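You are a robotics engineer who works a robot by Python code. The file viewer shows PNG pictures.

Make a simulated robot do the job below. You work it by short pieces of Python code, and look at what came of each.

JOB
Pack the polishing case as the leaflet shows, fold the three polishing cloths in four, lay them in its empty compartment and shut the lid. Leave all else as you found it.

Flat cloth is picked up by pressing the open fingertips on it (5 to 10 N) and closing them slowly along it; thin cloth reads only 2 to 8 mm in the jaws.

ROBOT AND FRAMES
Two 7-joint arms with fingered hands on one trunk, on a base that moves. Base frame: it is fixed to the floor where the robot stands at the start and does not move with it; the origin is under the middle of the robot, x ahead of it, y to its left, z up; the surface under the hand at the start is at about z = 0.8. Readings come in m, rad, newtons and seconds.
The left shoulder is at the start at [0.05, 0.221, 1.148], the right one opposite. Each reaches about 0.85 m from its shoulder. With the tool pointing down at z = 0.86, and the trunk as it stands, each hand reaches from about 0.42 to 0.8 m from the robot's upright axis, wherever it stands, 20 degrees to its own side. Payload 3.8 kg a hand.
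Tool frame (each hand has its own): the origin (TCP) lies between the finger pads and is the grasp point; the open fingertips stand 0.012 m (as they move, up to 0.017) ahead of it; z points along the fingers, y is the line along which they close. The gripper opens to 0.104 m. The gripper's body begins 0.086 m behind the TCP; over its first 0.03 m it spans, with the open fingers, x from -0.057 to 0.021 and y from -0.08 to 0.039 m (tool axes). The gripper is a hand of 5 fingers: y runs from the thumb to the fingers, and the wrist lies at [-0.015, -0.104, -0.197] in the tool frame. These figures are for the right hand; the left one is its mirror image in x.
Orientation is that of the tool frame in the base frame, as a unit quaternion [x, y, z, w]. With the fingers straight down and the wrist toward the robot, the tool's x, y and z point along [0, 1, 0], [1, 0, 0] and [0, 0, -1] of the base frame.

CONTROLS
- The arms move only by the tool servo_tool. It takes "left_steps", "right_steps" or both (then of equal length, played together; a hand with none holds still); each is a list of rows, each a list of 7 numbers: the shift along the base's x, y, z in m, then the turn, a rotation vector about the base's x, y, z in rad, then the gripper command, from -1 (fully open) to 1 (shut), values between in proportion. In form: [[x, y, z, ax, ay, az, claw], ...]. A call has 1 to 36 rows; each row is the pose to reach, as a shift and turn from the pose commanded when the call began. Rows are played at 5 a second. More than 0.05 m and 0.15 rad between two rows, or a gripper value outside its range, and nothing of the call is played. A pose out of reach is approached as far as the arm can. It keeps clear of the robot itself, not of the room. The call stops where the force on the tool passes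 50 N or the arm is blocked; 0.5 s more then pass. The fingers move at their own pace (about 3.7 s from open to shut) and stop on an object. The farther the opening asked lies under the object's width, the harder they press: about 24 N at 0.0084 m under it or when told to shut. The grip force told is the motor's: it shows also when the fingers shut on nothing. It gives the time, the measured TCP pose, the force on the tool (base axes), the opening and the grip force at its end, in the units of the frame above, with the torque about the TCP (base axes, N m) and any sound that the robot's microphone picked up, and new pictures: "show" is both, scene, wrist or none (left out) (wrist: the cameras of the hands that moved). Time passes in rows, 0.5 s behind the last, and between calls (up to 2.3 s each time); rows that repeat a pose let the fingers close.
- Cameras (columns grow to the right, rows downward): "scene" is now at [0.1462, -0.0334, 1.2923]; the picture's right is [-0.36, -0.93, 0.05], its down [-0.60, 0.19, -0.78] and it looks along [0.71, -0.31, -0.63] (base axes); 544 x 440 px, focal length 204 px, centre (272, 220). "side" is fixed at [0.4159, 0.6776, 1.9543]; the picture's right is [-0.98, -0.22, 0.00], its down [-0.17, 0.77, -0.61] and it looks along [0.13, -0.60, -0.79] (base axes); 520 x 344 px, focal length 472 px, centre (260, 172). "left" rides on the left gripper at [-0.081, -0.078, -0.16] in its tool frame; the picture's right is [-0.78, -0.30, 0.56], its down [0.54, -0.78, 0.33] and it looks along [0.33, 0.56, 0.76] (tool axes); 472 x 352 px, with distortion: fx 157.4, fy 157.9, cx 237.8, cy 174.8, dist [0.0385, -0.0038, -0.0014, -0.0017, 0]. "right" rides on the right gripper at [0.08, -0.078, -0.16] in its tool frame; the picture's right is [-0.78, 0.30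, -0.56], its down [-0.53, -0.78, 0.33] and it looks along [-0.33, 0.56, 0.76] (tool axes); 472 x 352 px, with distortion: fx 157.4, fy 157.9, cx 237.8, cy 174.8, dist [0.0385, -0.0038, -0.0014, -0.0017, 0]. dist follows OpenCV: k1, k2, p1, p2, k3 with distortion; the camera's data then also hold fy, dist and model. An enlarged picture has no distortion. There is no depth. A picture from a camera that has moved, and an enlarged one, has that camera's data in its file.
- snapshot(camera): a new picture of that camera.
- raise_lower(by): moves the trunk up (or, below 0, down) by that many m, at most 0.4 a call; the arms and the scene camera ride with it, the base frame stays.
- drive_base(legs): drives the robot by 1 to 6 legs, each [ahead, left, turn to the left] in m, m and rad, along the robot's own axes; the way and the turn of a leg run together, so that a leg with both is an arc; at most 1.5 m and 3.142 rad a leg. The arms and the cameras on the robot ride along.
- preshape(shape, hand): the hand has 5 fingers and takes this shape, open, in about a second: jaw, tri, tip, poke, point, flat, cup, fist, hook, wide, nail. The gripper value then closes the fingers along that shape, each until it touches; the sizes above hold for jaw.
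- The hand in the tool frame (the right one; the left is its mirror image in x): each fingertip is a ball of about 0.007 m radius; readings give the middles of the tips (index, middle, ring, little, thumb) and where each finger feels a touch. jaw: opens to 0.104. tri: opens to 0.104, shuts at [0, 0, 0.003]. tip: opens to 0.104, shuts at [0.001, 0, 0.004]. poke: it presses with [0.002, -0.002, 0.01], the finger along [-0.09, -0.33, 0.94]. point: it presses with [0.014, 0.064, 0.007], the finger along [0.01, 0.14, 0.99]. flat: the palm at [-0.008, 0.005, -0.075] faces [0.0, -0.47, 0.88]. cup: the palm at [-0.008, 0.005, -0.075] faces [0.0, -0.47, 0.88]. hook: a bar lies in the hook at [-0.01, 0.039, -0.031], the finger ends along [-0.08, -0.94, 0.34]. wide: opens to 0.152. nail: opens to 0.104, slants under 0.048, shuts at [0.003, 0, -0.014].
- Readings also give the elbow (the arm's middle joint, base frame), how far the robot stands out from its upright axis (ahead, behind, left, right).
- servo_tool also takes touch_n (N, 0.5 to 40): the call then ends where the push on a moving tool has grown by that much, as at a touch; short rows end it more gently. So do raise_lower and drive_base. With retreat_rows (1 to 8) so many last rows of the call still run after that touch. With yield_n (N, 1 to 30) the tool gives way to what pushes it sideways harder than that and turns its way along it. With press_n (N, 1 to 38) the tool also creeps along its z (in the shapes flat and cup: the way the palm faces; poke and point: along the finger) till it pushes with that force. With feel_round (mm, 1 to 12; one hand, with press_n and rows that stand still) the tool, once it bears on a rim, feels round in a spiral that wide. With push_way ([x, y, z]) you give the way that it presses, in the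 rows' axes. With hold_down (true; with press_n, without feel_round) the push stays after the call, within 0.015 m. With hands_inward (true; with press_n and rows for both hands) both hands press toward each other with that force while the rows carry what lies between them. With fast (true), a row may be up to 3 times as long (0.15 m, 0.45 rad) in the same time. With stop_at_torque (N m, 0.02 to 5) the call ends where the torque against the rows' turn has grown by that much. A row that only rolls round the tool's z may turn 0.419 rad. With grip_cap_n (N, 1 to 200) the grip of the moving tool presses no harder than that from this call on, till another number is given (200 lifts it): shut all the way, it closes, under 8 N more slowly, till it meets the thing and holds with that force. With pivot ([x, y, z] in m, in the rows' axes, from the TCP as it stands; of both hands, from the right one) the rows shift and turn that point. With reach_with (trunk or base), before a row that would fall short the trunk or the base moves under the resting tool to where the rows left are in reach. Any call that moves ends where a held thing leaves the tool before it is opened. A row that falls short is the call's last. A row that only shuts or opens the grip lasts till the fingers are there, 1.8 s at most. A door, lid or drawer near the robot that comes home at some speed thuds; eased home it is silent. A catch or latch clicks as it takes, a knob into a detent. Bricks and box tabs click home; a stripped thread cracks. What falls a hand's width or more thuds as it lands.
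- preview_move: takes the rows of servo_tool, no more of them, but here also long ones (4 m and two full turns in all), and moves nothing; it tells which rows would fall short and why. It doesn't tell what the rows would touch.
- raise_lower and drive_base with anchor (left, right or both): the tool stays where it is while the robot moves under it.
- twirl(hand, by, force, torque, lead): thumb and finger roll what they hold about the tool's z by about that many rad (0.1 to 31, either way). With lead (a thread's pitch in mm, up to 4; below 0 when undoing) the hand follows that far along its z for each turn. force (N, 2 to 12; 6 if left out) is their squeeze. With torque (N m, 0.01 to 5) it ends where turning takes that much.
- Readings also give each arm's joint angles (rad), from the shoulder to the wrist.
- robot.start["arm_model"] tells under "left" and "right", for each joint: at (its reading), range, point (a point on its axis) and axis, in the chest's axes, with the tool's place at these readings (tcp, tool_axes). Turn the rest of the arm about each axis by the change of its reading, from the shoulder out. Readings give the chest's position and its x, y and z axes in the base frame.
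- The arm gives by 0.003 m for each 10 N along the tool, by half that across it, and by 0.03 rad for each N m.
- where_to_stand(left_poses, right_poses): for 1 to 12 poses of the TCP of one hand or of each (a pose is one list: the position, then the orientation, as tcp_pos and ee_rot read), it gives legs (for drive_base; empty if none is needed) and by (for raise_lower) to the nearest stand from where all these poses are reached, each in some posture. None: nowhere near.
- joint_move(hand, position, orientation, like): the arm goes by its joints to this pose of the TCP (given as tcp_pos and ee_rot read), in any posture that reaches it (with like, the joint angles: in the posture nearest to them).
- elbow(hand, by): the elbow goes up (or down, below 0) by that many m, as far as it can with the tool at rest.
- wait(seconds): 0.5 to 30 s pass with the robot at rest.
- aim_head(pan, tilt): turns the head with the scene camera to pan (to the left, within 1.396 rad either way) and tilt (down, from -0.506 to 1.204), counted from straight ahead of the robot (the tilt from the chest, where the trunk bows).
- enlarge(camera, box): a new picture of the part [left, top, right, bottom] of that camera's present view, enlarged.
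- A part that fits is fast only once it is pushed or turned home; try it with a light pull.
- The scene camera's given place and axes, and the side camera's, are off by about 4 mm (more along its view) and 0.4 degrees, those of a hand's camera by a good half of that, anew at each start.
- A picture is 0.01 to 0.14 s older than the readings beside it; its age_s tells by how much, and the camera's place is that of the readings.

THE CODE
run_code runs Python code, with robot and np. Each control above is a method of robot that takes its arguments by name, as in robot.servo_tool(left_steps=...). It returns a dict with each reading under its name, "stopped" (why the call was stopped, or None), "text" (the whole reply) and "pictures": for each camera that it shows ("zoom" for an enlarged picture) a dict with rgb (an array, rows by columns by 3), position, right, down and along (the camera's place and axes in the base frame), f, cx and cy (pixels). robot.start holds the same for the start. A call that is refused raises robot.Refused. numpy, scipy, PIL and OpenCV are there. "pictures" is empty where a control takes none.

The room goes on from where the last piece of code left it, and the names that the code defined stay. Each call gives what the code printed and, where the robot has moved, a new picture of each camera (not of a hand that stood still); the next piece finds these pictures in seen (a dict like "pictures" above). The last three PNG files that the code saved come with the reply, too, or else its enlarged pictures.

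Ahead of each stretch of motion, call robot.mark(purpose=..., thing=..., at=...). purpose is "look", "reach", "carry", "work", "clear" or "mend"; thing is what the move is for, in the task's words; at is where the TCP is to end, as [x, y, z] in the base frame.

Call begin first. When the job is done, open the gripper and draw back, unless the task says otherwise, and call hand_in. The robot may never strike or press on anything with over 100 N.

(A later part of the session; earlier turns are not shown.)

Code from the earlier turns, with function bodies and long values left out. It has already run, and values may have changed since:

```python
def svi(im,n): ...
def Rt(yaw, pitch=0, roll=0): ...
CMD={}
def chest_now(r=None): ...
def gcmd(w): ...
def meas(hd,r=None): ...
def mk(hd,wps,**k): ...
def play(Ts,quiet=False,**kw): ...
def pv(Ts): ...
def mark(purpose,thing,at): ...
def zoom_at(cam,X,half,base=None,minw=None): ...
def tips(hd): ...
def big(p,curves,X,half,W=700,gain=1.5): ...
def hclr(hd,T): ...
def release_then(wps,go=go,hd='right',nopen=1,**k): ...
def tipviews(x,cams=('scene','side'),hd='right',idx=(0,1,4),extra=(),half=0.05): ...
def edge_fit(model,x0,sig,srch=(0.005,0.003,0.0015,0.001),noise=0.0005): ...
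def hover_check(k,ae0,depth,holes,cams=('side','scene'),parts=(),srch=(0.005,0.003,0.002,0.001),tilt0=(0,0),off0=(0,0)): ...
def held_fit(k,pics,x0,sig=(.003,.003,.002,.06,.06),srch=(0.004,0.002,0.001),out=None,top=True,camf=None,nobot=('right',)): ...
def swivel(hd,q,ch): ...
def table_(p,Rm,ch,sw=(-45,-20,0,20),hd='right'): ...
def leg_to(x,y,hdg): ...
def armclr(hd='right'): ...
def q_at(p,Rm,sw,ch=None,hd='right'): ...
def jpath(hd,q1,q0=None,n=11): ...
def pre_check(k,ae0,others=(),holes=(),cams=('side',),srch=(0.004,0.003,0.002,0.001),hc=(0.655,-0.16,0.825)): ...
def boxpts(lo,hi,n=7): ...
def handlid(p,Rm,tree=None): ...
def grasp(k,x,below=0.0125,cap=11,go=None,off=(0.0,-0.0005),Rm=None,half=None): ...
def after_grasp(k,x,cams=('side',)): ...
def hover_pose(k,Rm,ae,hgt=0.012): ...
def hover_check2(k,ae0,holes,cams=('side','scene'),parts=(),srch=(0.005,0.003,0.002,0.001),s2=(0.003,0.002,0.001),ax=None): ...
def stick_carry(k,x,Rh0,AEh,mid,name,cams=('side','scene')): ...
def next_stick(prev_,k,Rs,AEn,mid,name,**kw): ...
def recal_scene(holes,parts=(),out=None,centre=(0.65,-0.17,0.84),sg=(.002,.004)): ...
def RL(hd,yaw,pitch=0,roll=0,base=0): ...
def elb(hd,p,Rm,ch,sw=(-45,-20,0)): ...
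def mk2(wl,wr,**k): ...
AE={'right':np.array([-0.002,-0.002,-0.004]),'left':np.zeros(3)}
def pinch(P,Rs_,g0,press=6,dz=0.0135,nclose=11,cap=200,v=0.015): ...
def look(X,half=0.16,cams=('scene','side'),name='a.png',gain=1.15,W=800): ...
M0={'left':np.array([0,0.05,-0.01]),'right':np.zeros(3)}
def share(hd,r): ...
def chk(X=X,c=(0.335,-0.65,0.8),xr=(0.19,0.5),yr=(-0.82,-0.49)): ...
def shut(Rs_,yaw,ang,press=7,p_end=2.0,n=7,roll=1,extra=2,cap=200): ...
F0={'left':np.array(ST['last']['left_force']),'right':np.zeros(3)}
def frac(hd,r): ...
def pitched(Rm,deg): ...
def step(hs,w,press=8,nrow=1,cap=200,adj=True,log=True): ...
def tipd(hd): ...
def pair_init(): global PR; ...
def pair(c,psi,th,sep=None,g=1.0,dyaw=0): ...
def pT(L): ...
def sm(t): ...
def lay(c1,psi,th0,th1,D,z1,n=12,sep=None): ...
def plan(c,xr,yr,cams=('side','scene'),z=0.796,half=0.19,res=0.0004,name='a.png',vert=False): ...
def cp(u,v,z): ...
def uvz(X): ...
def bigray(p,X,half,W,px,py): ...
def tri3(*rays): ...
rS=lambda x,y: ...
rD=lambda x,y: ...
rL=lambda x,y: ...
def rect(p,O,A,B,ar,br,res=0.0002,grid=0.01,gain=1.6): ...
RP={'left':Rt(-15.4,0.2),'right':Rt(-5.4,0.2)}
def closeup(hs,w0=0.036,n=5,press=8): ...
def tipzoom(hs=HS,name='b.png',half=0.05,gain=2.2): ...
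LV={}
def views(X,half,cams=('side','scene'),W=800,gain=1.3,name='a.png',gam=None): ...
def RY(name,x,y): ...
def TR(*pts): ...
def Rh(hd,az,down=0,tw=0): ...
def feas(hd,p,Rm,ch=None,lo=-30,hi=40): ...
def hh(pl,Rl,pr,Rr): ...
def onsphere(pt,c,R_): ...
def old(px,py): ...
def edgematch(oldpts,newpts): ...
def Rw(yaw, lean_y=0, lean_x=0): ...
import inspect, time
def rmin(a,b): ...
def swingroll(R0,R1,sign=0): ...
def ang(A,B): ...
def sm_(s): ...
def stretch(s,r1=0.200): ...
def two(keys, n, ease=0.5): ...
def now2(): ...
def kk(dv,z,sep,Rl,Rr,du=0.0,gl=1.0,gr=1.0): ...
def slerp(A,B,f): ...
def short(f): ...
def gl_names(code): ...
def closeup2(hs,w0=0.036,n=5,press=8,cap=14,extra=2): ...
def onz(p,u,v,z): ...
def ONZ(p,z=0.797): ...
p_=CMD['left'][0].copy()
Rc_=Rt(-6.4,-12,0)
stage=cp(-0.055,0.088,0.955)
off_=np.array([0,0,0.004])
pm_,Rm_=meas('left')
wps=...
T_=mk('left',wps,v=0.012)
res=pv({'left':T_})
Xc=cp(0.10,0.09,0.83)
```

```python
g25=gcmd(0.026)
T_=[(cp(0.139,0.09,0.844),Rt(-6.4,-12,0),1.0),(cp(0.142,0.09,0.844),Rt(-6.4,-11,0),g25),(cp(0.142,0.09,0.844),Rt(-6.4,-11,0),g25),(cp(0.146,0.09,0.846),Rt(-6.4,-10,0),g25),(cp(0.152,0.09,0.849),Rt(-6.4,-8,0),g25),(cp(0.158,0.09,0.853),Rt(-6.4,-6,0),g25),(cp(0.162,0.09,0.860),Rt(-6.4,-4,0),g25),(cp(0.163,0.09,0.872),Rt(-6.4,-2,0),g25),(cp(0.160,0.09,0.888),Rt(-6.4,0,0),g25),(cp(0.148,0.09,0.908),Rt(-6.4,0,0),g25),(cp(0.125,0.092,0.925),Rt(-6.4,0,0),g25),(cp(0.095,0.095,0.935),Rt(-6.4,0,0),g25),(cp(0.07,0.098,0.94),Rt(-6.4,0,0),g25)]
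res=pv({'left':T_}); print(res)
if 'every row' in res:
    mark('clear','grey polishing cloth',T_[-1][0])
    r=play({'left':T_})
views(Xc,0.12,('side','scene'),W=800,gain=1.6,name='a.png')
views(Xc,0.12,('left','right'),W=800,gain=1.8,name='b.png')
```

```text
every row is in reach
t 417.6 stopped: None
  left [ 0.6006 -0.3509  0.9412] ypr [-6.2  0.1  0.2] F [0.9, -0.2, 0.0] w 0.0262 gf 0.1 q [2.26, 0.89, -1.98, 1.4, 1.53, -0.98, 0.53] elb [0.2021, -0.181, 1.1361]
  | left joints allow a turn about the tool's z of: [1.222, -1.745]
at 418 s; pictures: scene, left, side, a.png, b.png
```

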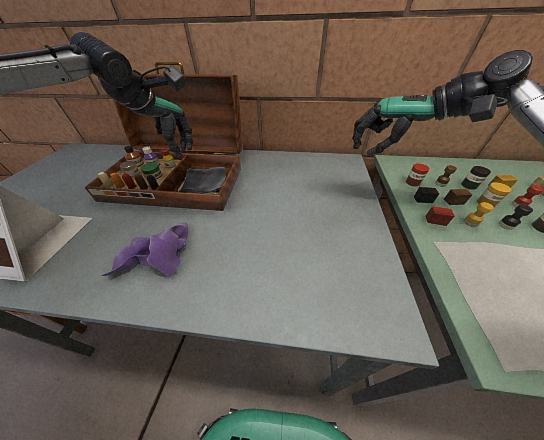

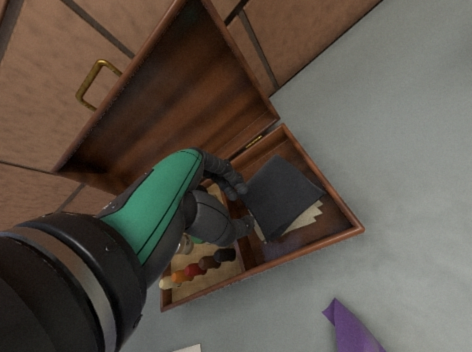

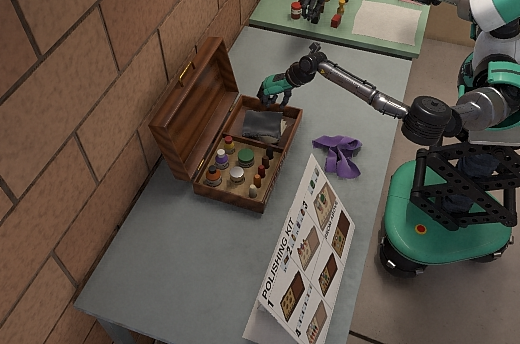

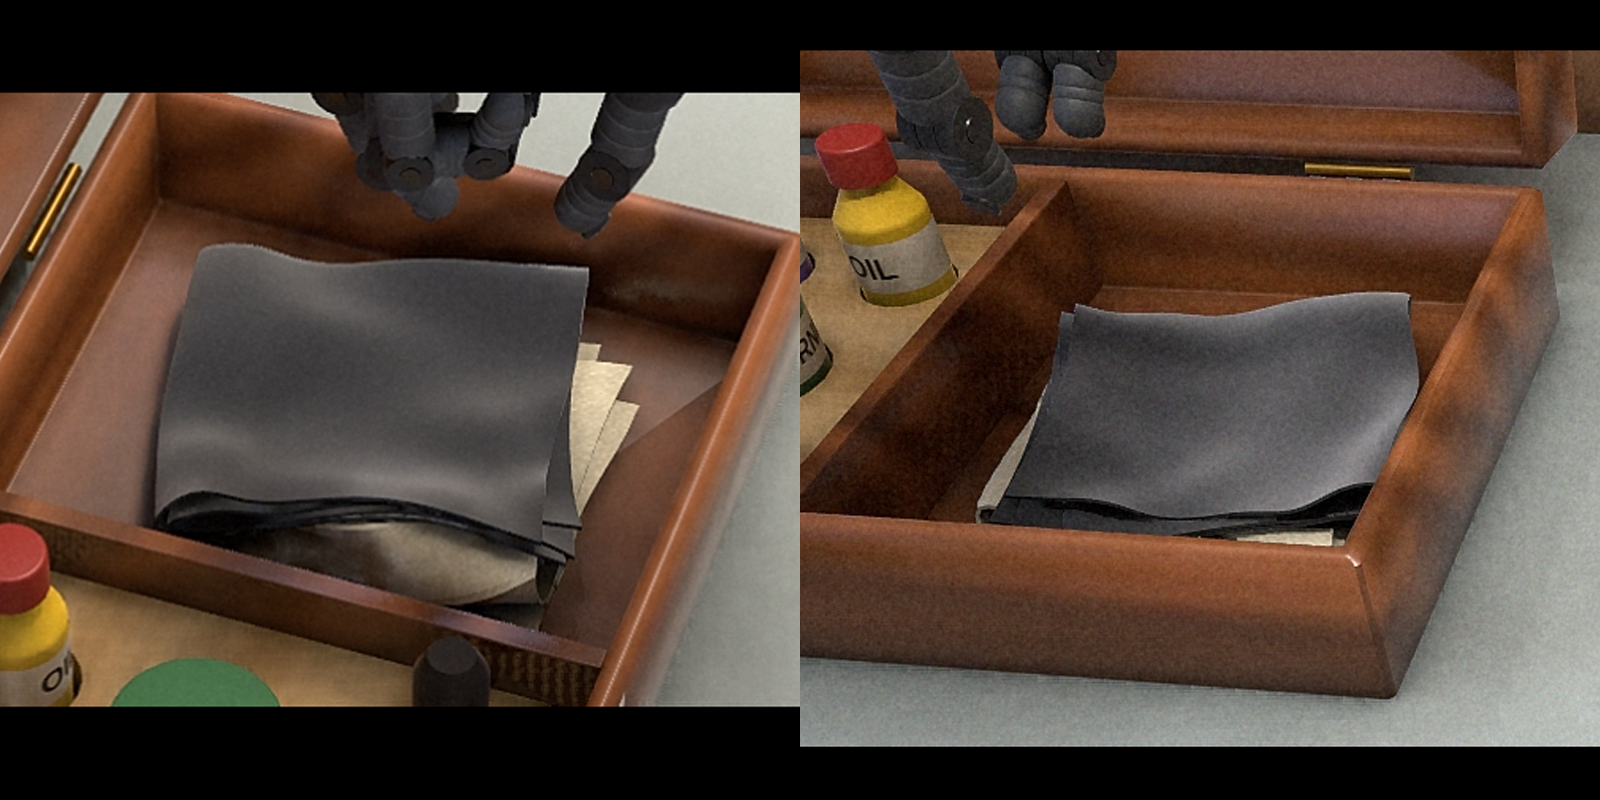

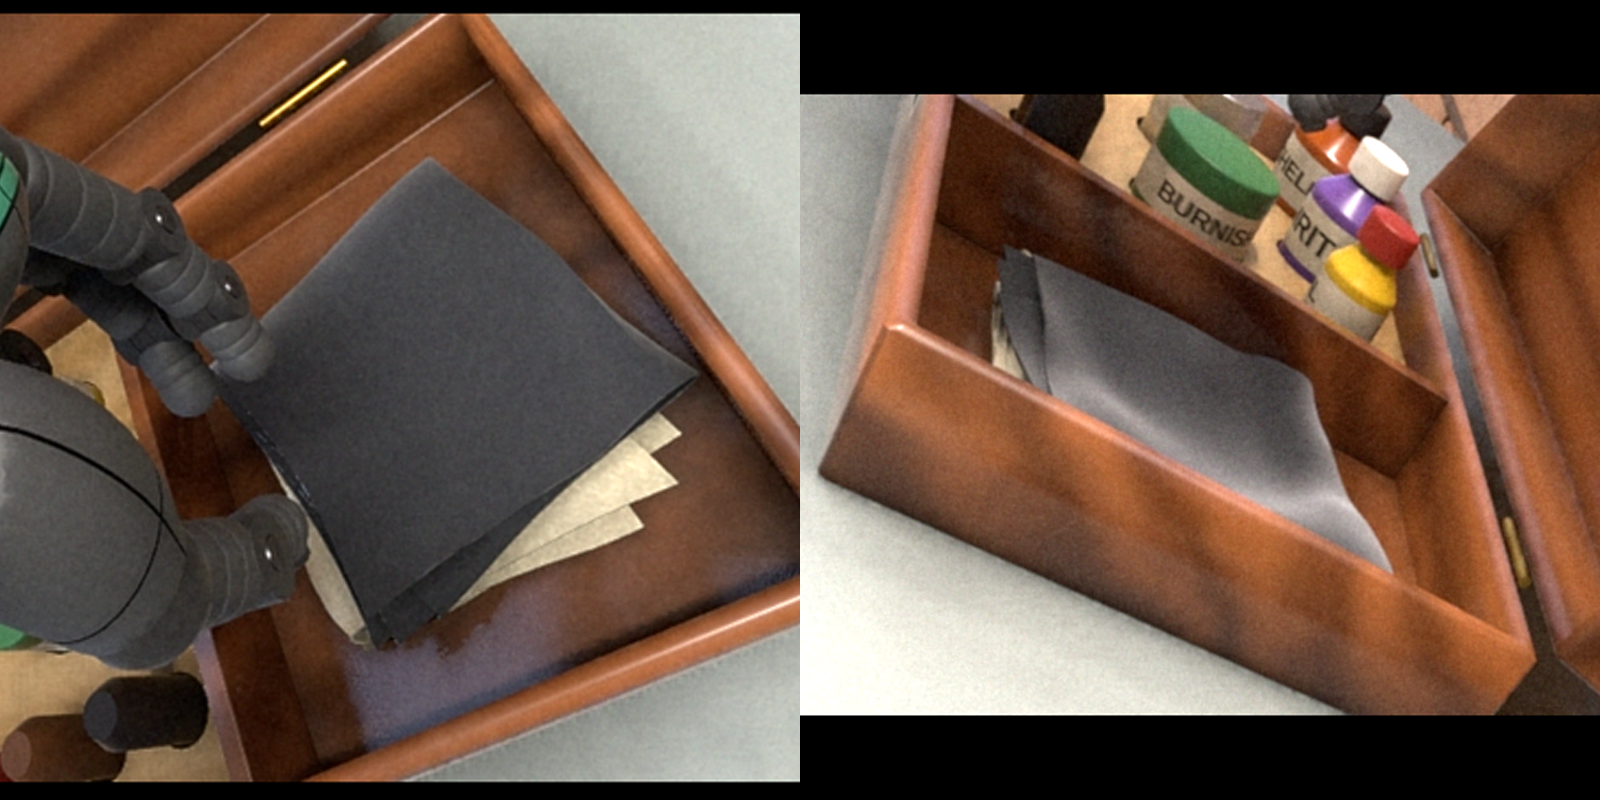

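```python
for nm_,pts_ in dict(far_r=[('a',205,247),('a',1410,296),('b',430,158)],near_r=[('a',588,267),('b',697,375)],near_l=[('a',540,545),('a',1003,497),('b',1035,256)],far_l=[('a',185,500),('a',1077,305),('b',1305,375)]).items():
    P_,e_=TR(*pts_); print(nm_,np.round(uvz(P_),3),round(e_,4))
Xp=np.array([0.385,-0.305,0.81])
views(Xp,0.11,('side','scene'),W=800,gain=1.5,name='a.png')
views(Xp,0.11,('left','right'),W=800,gain=1.5,name='b.png')
```

```text
far_r [[0.18  0.042 0.823]] 0.0009
near_r [[0.065 0.01  0.822]] 0.0001
near_l [[0.042 0.132 0.829]] 0.0013
far_l [[0.146 0.152 0.833]] 0.0015
at 418 s; pictures: a.png, b.png
```

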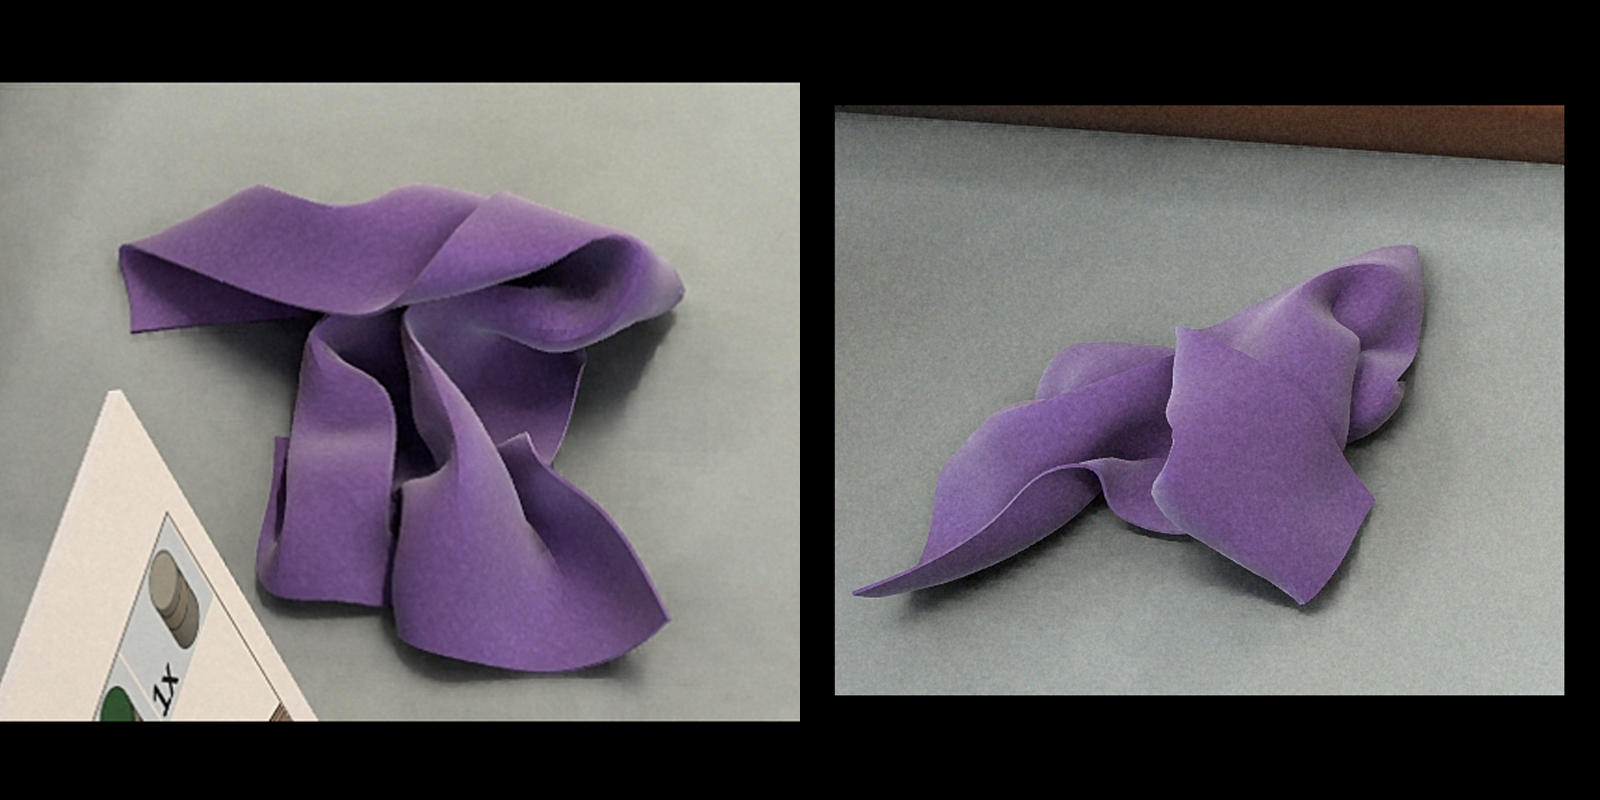

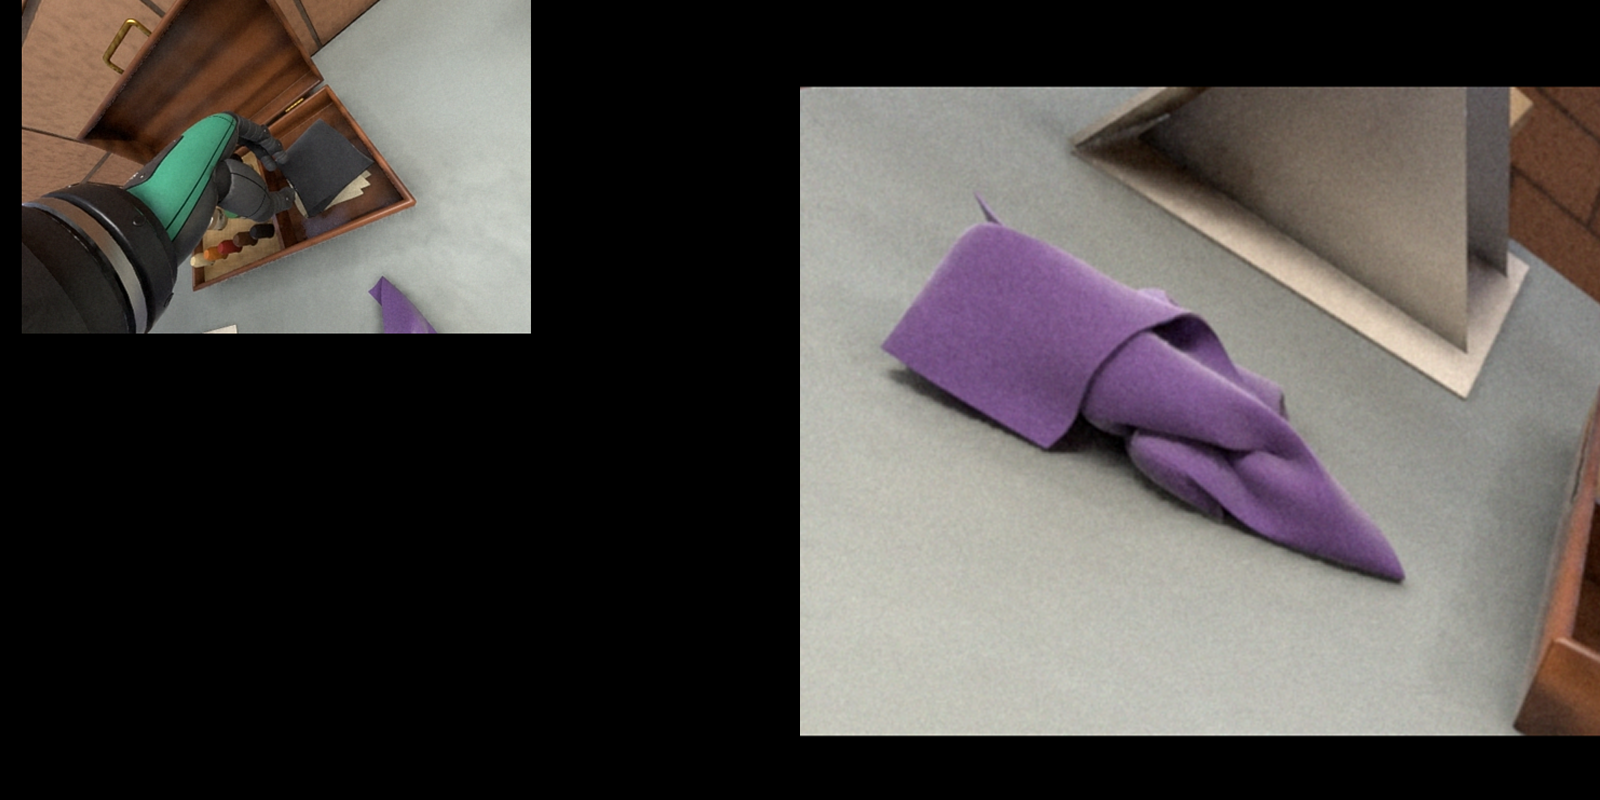

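```python
A_=TR(('a',668,621),('a',853,595),('b',977,193)); print('A',A_)
print('Dn',TR(('a',685,290),('a',1305,603),('b',882,347)))
print('Dk',TR(('a',500,193),('a',1375,500),('b',1047,449)), TR(('a',1375,500),('b',1047,449)))
print('ridge',TR(('a',527,433),('a',1085,462)))
for yaw_ in [-10,-25,-45]:
    print(yaw_,feas('left',np.array([0.315,-0.242,0.81]),Rt(yaw_,0,0),chest_now(),-40,60))
wps=[(np.array([0.50,-0.315,0.945]),Rt(-10,0,0),gcmd(0.04)),(np.array([0.40,-0.27,0.925]),Rt(-18,0,0),gcmd(0.04))]
T_=mk('left',wps,v=0.025)
print(len(T_),pv({'left':T_}))
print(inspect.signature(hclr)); print(hclr('left',T_)); print(armclr('left'))
```

```text
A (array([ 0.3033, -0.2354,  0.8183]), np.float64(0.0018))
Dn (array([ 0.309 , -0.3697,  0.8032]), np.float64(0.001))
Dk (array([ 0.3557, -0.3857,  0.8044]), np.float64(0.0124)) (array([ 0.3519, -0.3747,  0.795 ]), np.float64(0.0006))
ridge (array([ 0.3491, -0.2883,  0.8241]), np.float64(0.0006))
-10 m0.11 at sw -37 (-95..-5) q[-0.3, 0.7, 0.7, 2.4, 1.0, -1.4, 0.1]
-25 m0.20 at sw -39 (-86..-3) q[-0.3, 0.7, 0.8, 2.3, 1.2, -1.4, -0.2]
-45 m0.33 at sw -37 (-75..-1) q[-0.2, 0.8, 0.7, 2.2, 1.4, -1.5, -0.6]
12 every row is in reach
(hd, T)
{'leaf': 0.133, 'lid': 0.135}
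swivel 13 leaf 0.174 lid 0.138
at 418 s; pictures: scene, side
```

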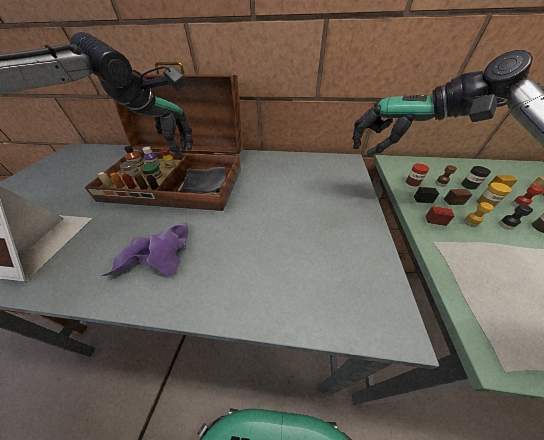

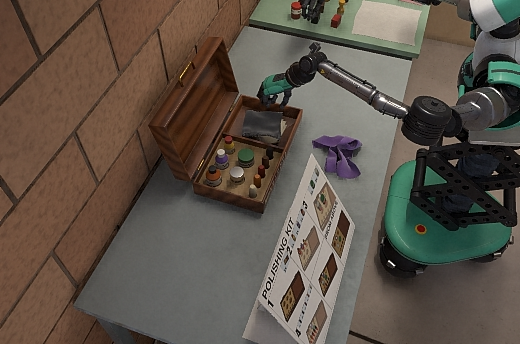

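```python
mark('reach','purple polishing cloth: its free corner',[0.315,-0.242,0.812])
r=play({'left':T_})
print(armclr('left'))
views(Xp,0.11,('left','right'),W=850,gain=1.4,name='b.png')
z_=zoom_at('left',Xp,0.11); svi(big(z_,[],Xp,0.105,W=1200,gain=1.5),'c.png') if False else None
views(Xp,0.105,('left',),W=1200,gain=1.5,name='c.png')
```

```text
t 420.3 stopped: None
  left [ 0.3989 -0.2709  0.9256] ypr [-18.   -0.1   0.1] F [1.0, -0.4, 0.0] w 0.0394 gf 0.1 q [2.41, 1.7, -1.92, 2.15, 1.48, -1.18, 0.25] elb [0.0181, -0.0819, 1.0449]
  | left joints allow a turn about the tool's z of: [3.142, -2.793]
swivel -9 leaf 0.128 lid 0.336
at 420 s; pictures: scene, left, side, b.png, c.png
```

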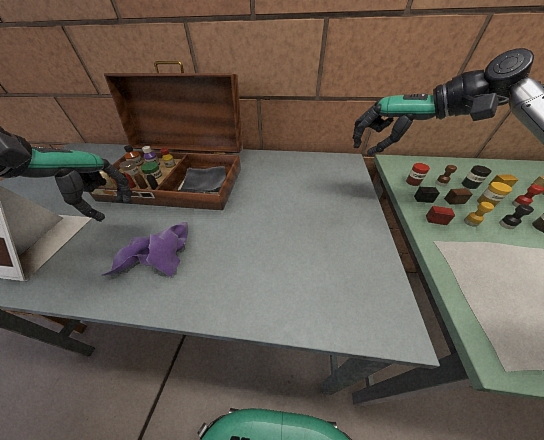

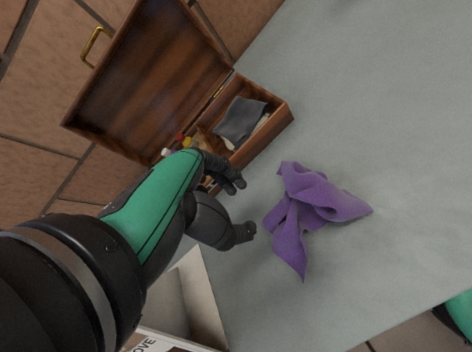

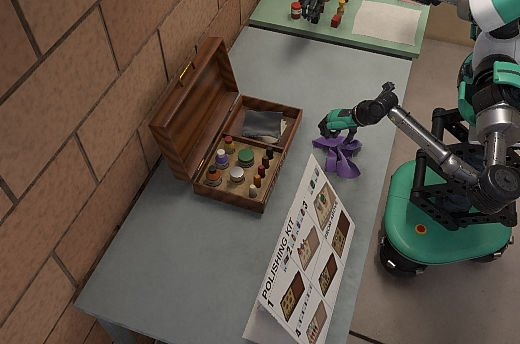

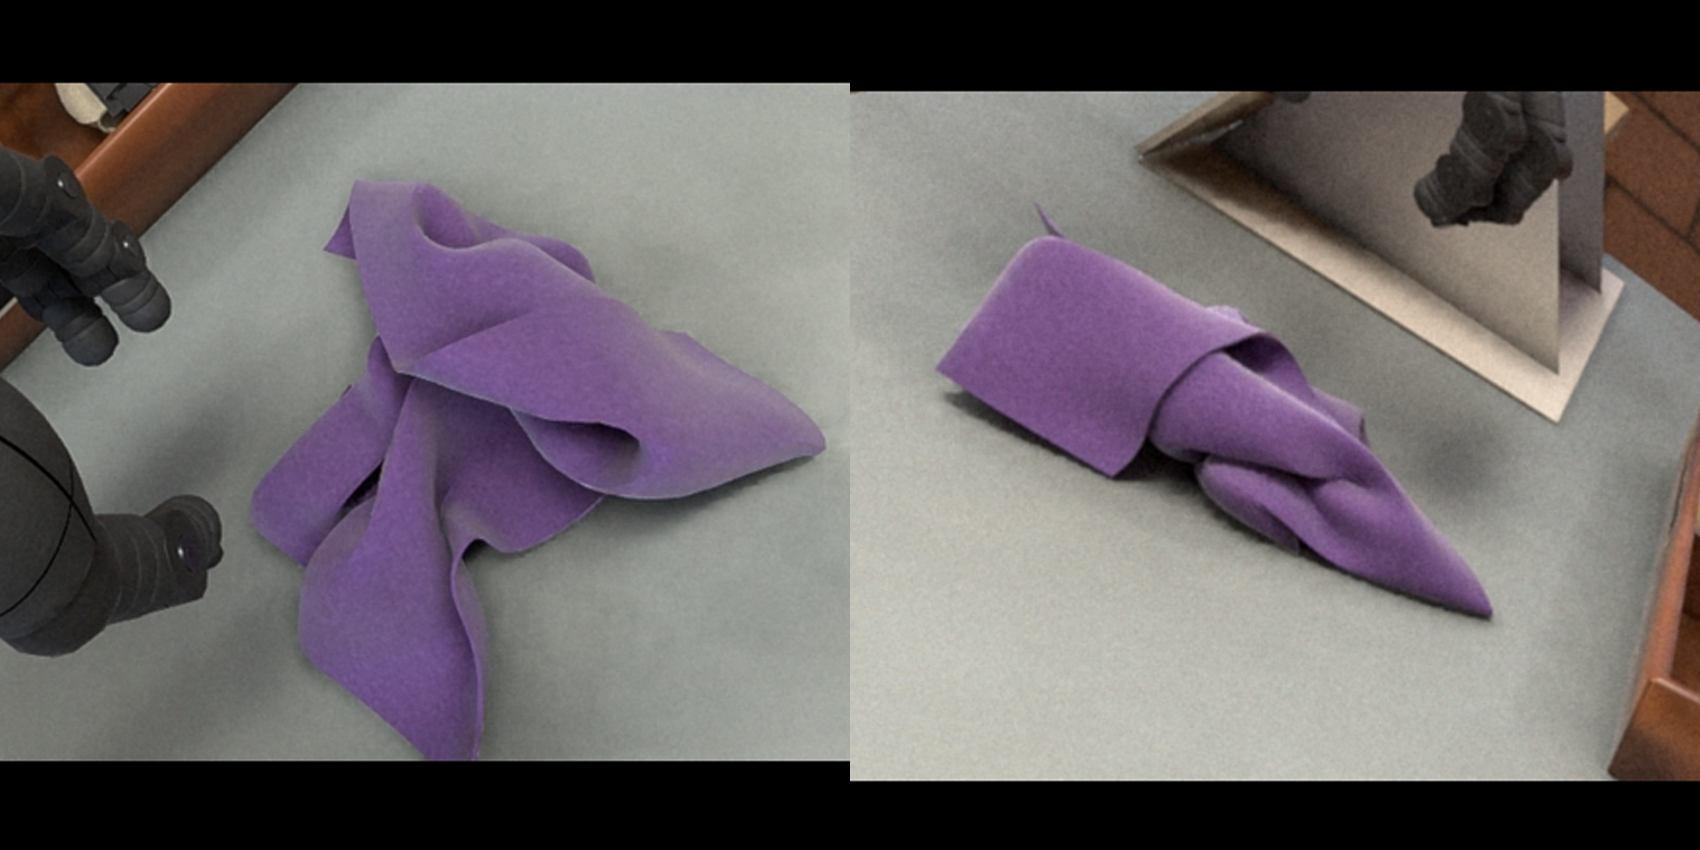

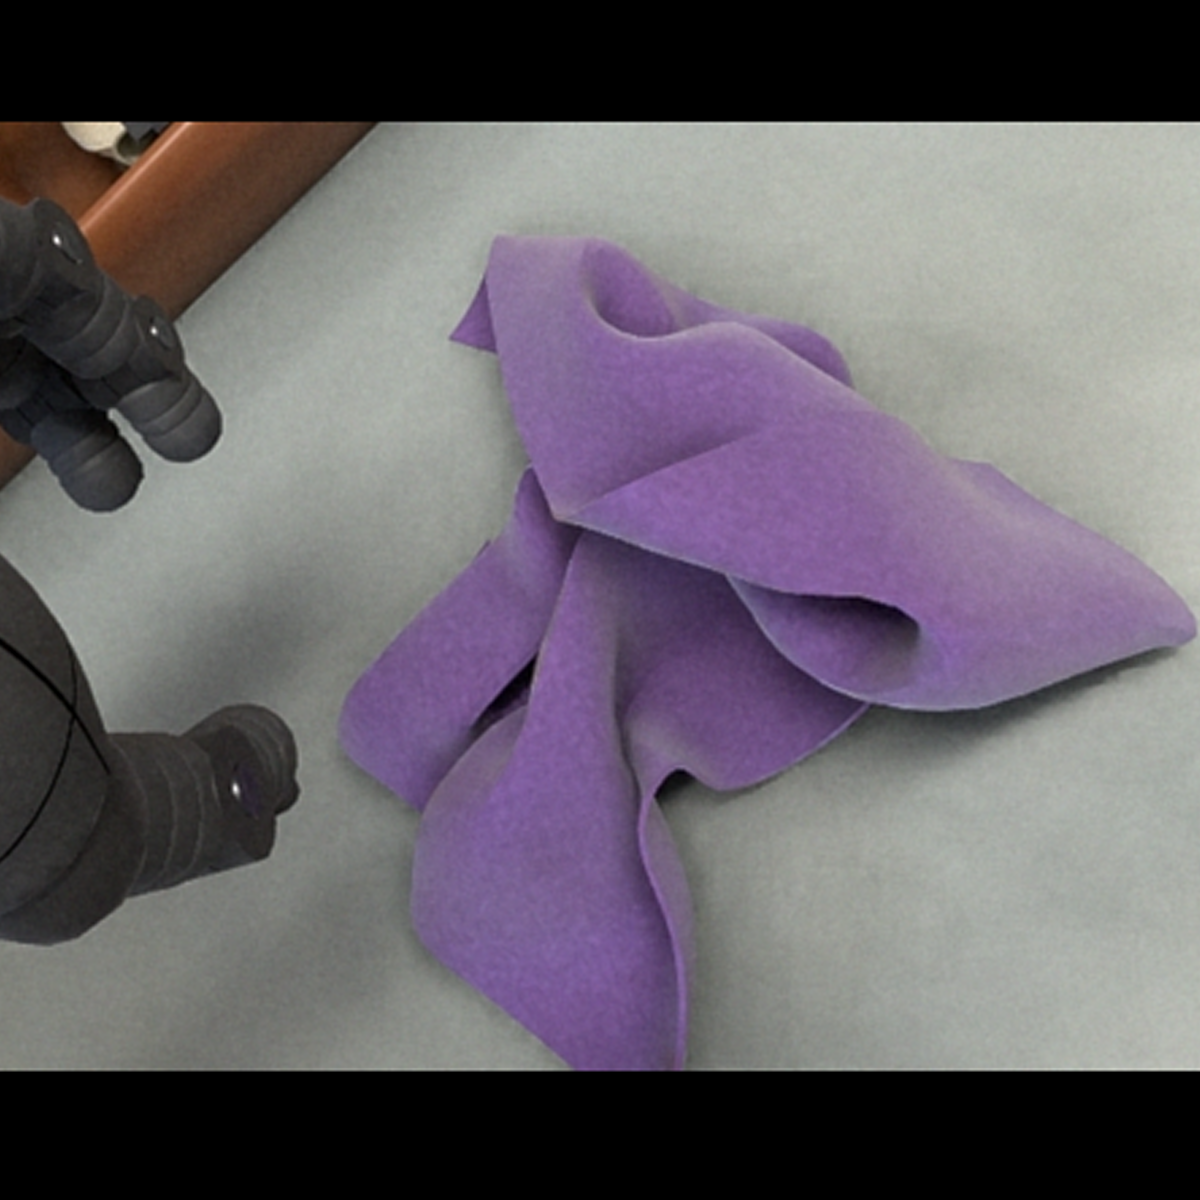

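```python
print(LV.keys())
def RY2(name,i,x,y):
    z,X,half,W=LV[name+'.png',i] if (name+'.png',i) in LV else LV[name,i]
    return bigray(z,X,half,W,x-W*i,y)
def X2(*rs):
    A=np.zeros((3,3)); b=np.zeros(3)
    for o,d in rs:
        Mx=np.eye(3)-np.outer(d,d); A+=Mx; b+=Mx@o
    P=np.linalg.solve(A,b)
    return P,max(np.linalg.norm(np.cross(P-o,d)) for o,d in rs)
def curve3(ca,cb):
    # ca, cb: (name,i,[pts]) polylines of the same edge; for each point of ca the best point on cb
    out=[]
    pb=np.array(cb[2],float); s=np.r_[0,np.cumsum(np.linalg.norm(np.diff(pb,axis=0),axis=1))]
    q=np.c_[np.interp(np.linspace(0,s[-1],80),s,pb[:,0]),np.interp(np.linspace(0,s[-1],80),s,pb[:,1])]
    rb=[RY2(cb[0],cb[1],*t) for t in q]
    for t in ca[2]:
        ra=RY2(ca[0],ca[1],*t); best=min((X2(ra,r_) for r_ in rb),key=lambda z:z[1]); out.append(best[0]); print(t,np.round(best[0],3),round(best[1],4))
    out=np.array(out); print('len',np.linalg.norm(np.diff(out,axis=0),axis=1).sum()); return out
e1=curve3(('c',0,[(685,1060),(672,930),(642,840),(655,795),(682,770),(720,790),(790,765),(865,710)]),('a',0,[(668,621),(640,560),(610,510),(570,480),(545,462),(527,433),(552,462),(572,420),(585,360)]))
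e2=curve3(('c',0,[(1195,640),(1100,668),(1020,700),(950,710),(870,700),(790,660),(725,575)]),('a',0,[(685,292),(660,310),(625,322),(590,342),(560,351),(520,345),(480,328),(410,310)]))
```

```text
dict_keys([('a', 0), ('a', 1), ('b', 0), ('b', 1), ('c', 0), ('c', 1)])
(685, 1060) [ 0.316 -0.256  0.82 ] 0.0
(672, 930) [ 0.331 -0.271  0.824] 0.0
(642, 840) [ 0.339 -0.284  0.854] 0.0
(655, 795) [ 0.348 -0.286  0.825] 0.0002
(682, 770) [ 0.349 -0.293  0.819] 0.0001
(720, 790) [ 0.338 -0.298  0.844] 0.0001
(790, 765) [ 0.337 -0.307  0.818] 0.0
(865, 710) [ 0.336 -0.324  0.812] 0.0
len 0.16668679235749712
(1195, 640) [ 0.311 -0.37   0.8  ] 0.0001
(1100, 668) [ 0.317 -0.356  0.809] 0.0001
(1020, 700) [ 0.32  -0.342  0.822] 0.0001
(950, 710) [ 0.325 -0.333  0.828] 0.0001
(870, 700) [ 0.335 -0.326  0.826] 0.0001
(790, 660) [ 0.349 -0.322  0.823] 0.0001
(725, 575) [ 0.368 -0.326  0.822] 0.0002
len 0.09562845019036836
at 420 s; pictures: none, as the robot has not moved
```

```python
for t_ in [(570,1068),(500,1005),(430,950),(412,900)]:
    o_,d_=RY2('c',0,*t_); print(t_,[np.round((o_+(z_-o_[2])/d_[2]*d_)[:2],3) for z_ in (0.797,0.81)])
A3=np.array([0.3033,-0.2354,0.0]); D3=np.array([0.3095,-0.3698,0.0])
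yawL,yawR=-20.0,25.0
dirv=lambda a:np.array([np.cos(np.radians(a)),np.sin(np.radians(a)),0])
PL_=A3+0.010*dirv(yawL)-AE['left']*[1,1,0]; PR_=D3+0.008*dirv(yawR)-AE['right']*[1,1,0]
RLp=Rt(yawL,0,0); RRp=Rt(yawR,0,0); g40=gcmd(0.04)
print(PL_,PR_,'hh',hh(PL_+[0,0,0.81],RLp,PR_+[0,0,0.81],RRp))
ch=chest_now()
print(feas('left',PL_+[0,0,0.81],RLp,ch,-60,60),'|',feas('right',PR_+[0,0,0.81],RRp,ch,-40,60))
k0=now2()
keys=[k0,(k0[0]*0.7+0.3*(PL_+[0,0,0.92]),slerp(k0[1],RLp,0.3),g40,np.array([0.44,-0.60,0.94]),slerp(k0[4],RRp,0.5),g40),
      (PL_+[0.01,-0.003,0.885],RLp,g40,PR_+[0.01,-0.035,0.895],RRp,g40),(PL_+[0,0,0.85],RLp,g40,PR_+[0,0,0.85],RRp,g40)]
Ts=two(keys,22)
print(min(hh(a[0],a[1],b[0],b[1]) for a,b in zip(Ts['left'],Ts['right'])),hclr('left',Ts['left']))
Td={h_:Ts[h_]+[(Ts[h_][-1][0]-[0,0,0.02*i_],Ts[h_][-1][1],g40) for i_ in (1,2)] for h_ in Ts}
print(pv(Td))
```

```text
(570, 1068) [array([ 0.329, -0.231]), array([ 0.328, -0.235])]
(500, 1005) [array([ 0.346, -0.228]), array([ 0.343, -0.232])]
(430, 950) [array([ 0.363, -0.222]), array([ 0.36 , -0.227])]
(412, 900) [array([ 0.373, -0.226]), array([ 0.369, -0.231])]
[ 0.3132 -0.2403  0.    ] [ 0.3188 -0.3644  0.    ] hh -0.019898877127818272
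none | m0.20 at sw -13 (-64..47) q[1.6, -0.2, -1.5, 1.6, 0.7, -1.4, 1.3]
-0.019898877127818265 {'leaf': 0.118, 'lid': 0.327}
every row is in reach
at 420 s; pictures: scene, side
```

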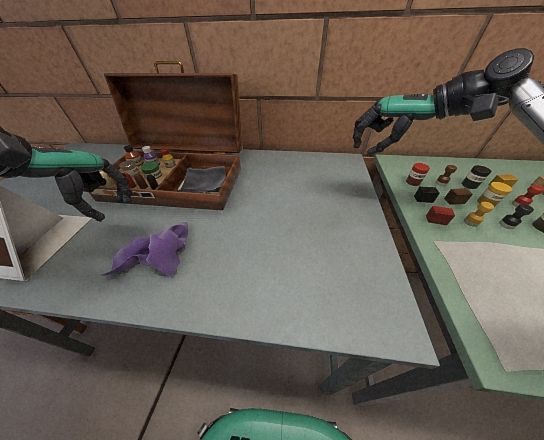

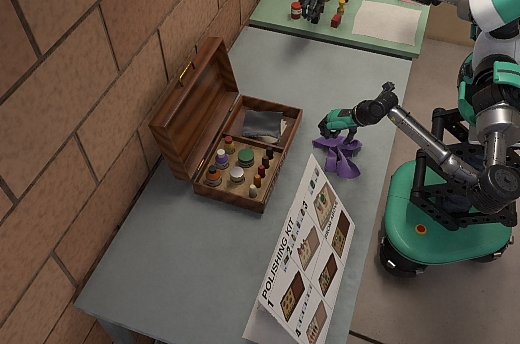

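```python
yawL,yawR=-26.0,29.0
PL_=A3+0.010*dirv(yawL)-AE['left']*[1,1,0]; PR_=D3+0.008*dirv(25)-AE['right']*[1,1,0]
RLp=Rt(yawL,0,-14); RRp=Rt(yawR,0,0)
print(np.round(RLp[:,2],2),'hh',hh(PL_+[0,0,0.81],RLp,PR_+[0,0,0.81],RRp))
k0=now2()
keys=[k0,(k0[0]*0.6+0.4*(PL_+[0,0,0.92]),slerp(k0[1],RLp,0.5),g40,np.array([0.44,-0.60,0.94]),slerp(k0[4],RRp,0.5),g40),
      (PL_+[0.01,0.003,0.885],RLp,g40,PR_+[0.01,-0.04,0.895],RRp,g40),(PL_+[0,0.002,0.848],RLp,g40,PR_+[0,0,0.85],RRp,g40)]
Ts=two(keys,22)
hm_=min(hh(a[0],a[1],b[0],b[1]) for a,b in zip(Ts['left'],Ts['right'])); print(hm_,hclr('left',Ts['left']))
Td={h_:Ts[h_]+[(Ts[h_][-1][0]-[0,0,0.02*i_],Ts[h_][-1][1],g40) for i_ in (1,2)] for h_ in Ts}
res=pv(Td); print(res)
if 'every row' in res and hm_>0.02:
    mark('reach','purple polishing cloth: two adjacent corners',PR_+[0,0,0.808])
    for h_ in Ts: Ts[h_]=Ts[h_]+[Ts[h_][-1]]
    r=play(Ts)
    for h_ in ('left','right'):
        M0[h_]=np.array(r[h_+'_moment']); F0[h_]=np.array(r[h_+'_force'])
    print(armclr('left'))
    print(tips('left')[[0,1,4]],tips('right')[[0,1,4]])
    Xq=np.array([0.33,-0.30,0.815])
    views(Xq,0.10,('side','scene'),W=800,gain=1.5,name='a.png')
    views(Xq,0.10,('left','right'),W=800,gain=1.5,name='b.png')
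```

```text
[-0.11 -0.22 -0.97] hh 0.03641820829606178
0.038082442480254955 {'leaf': 0.097, 'lid': 0.328}
every row is in reach
t 425.3 stopped: None
  left [ 0.3122 -0.2398  0.8492] ypr [-26.    0.1 -13.6] F [0.4, -0.1, 0.1] w 0.0394 gf 0.0 q [2.44, 2.11, -2.06, 2.17, 1.71, -1.21, -0.2] elb [-0.076, -0.103, 0.9732]
  right [ 0.3192 -0.3643  0.8498] ypr [28.8 -0.1 -0.1] F [-0.6, 0.1, 0.0] w 0.0402 gf 0.0 q [1.77, -0.19, -1.57, 1.59, 0.91, -1.36, 1.25] elb [0.244, -0.757, 1.0441]
  | left joints allow a turn about the tool's z of: [2.967, -2.967]
  | right joints allow a turn about the tool's z of: [0.524, -1.92]
swivel -17 leaf 0.090 lid 0.398
[[ 0.3321 -0.26    0.8475]
 [ 0.34   -0.2453  0.8431]
 [ 0.2867 -0.2284  0.8455]] [[ 0.3388 -0.343   0.8459]
 [ 0.3467 -0.3587  0.8461]
 [ 0.2957 -0.3769  0.8466]]
at 425 s; pictures: scene, right, left, side, a.png, b.png
```

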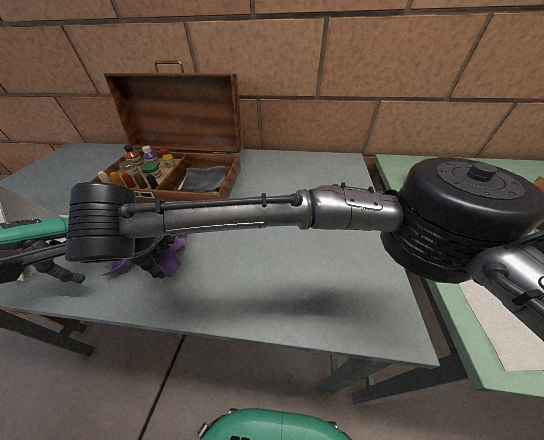

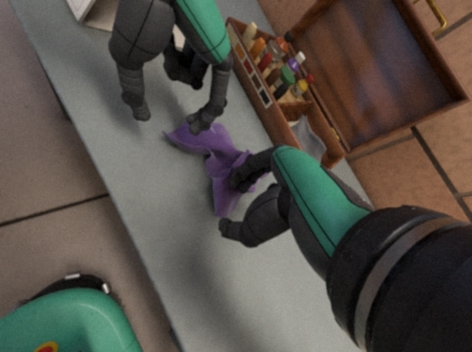

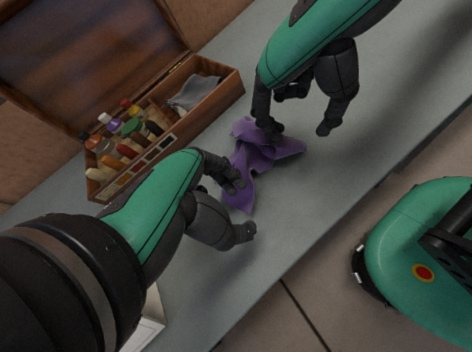

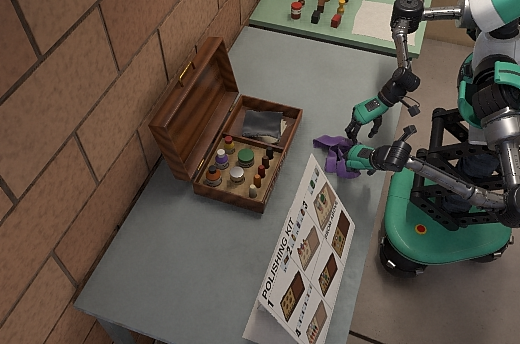

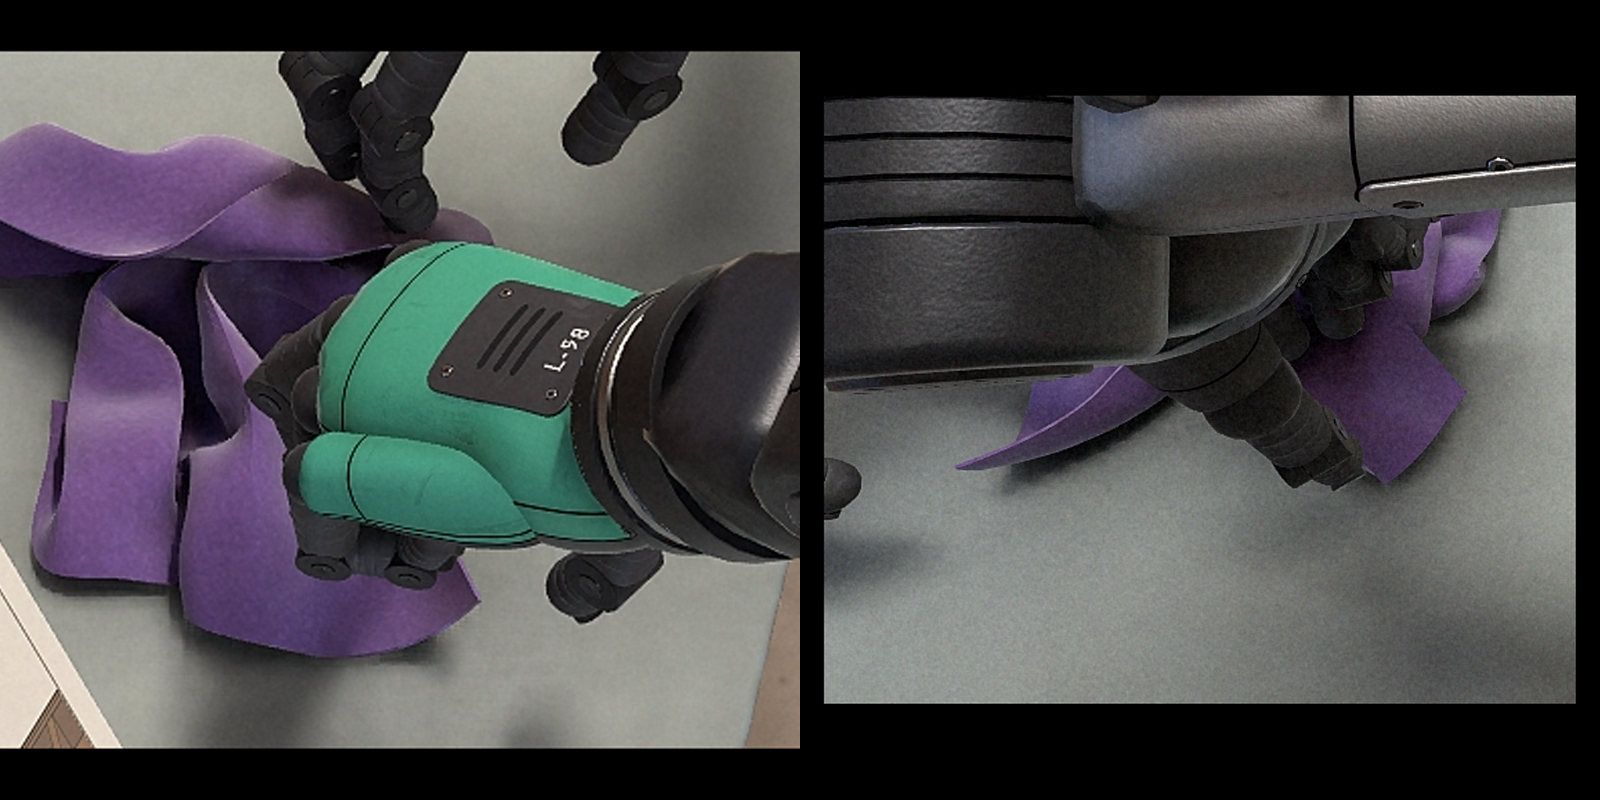

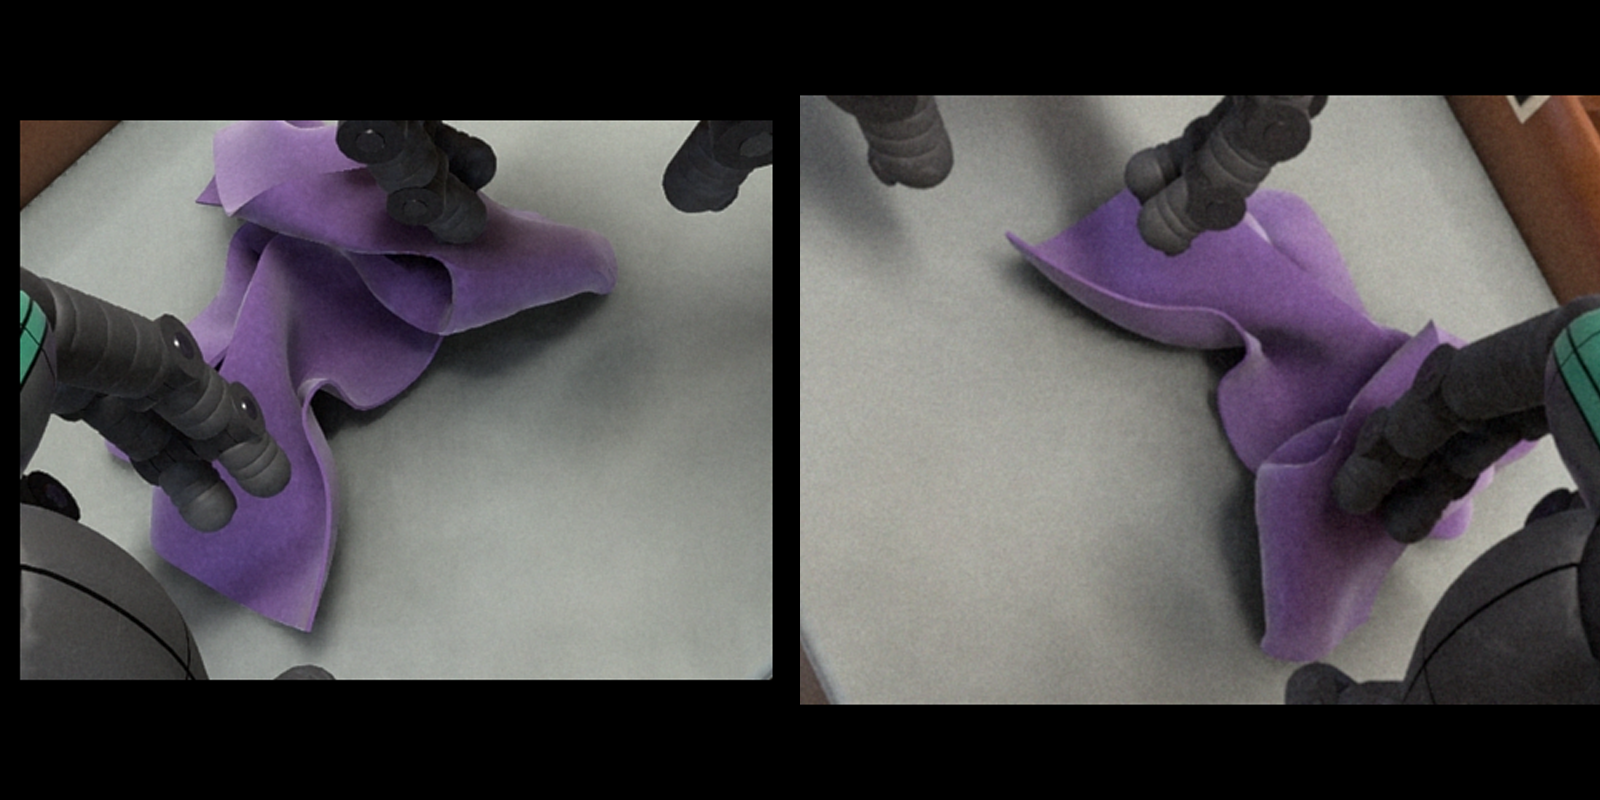

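```python
Xq=np.array([0.332,-0.355,0.815])
views(Xq,0.045,('left','right'),W=800,gain=1.7,name='b.png')
views(Xq,0.045,('side','scene'),W=800,gain=1.9,name='a.png')
```

```text
at 425 s; pictures: b.png, a.png
```

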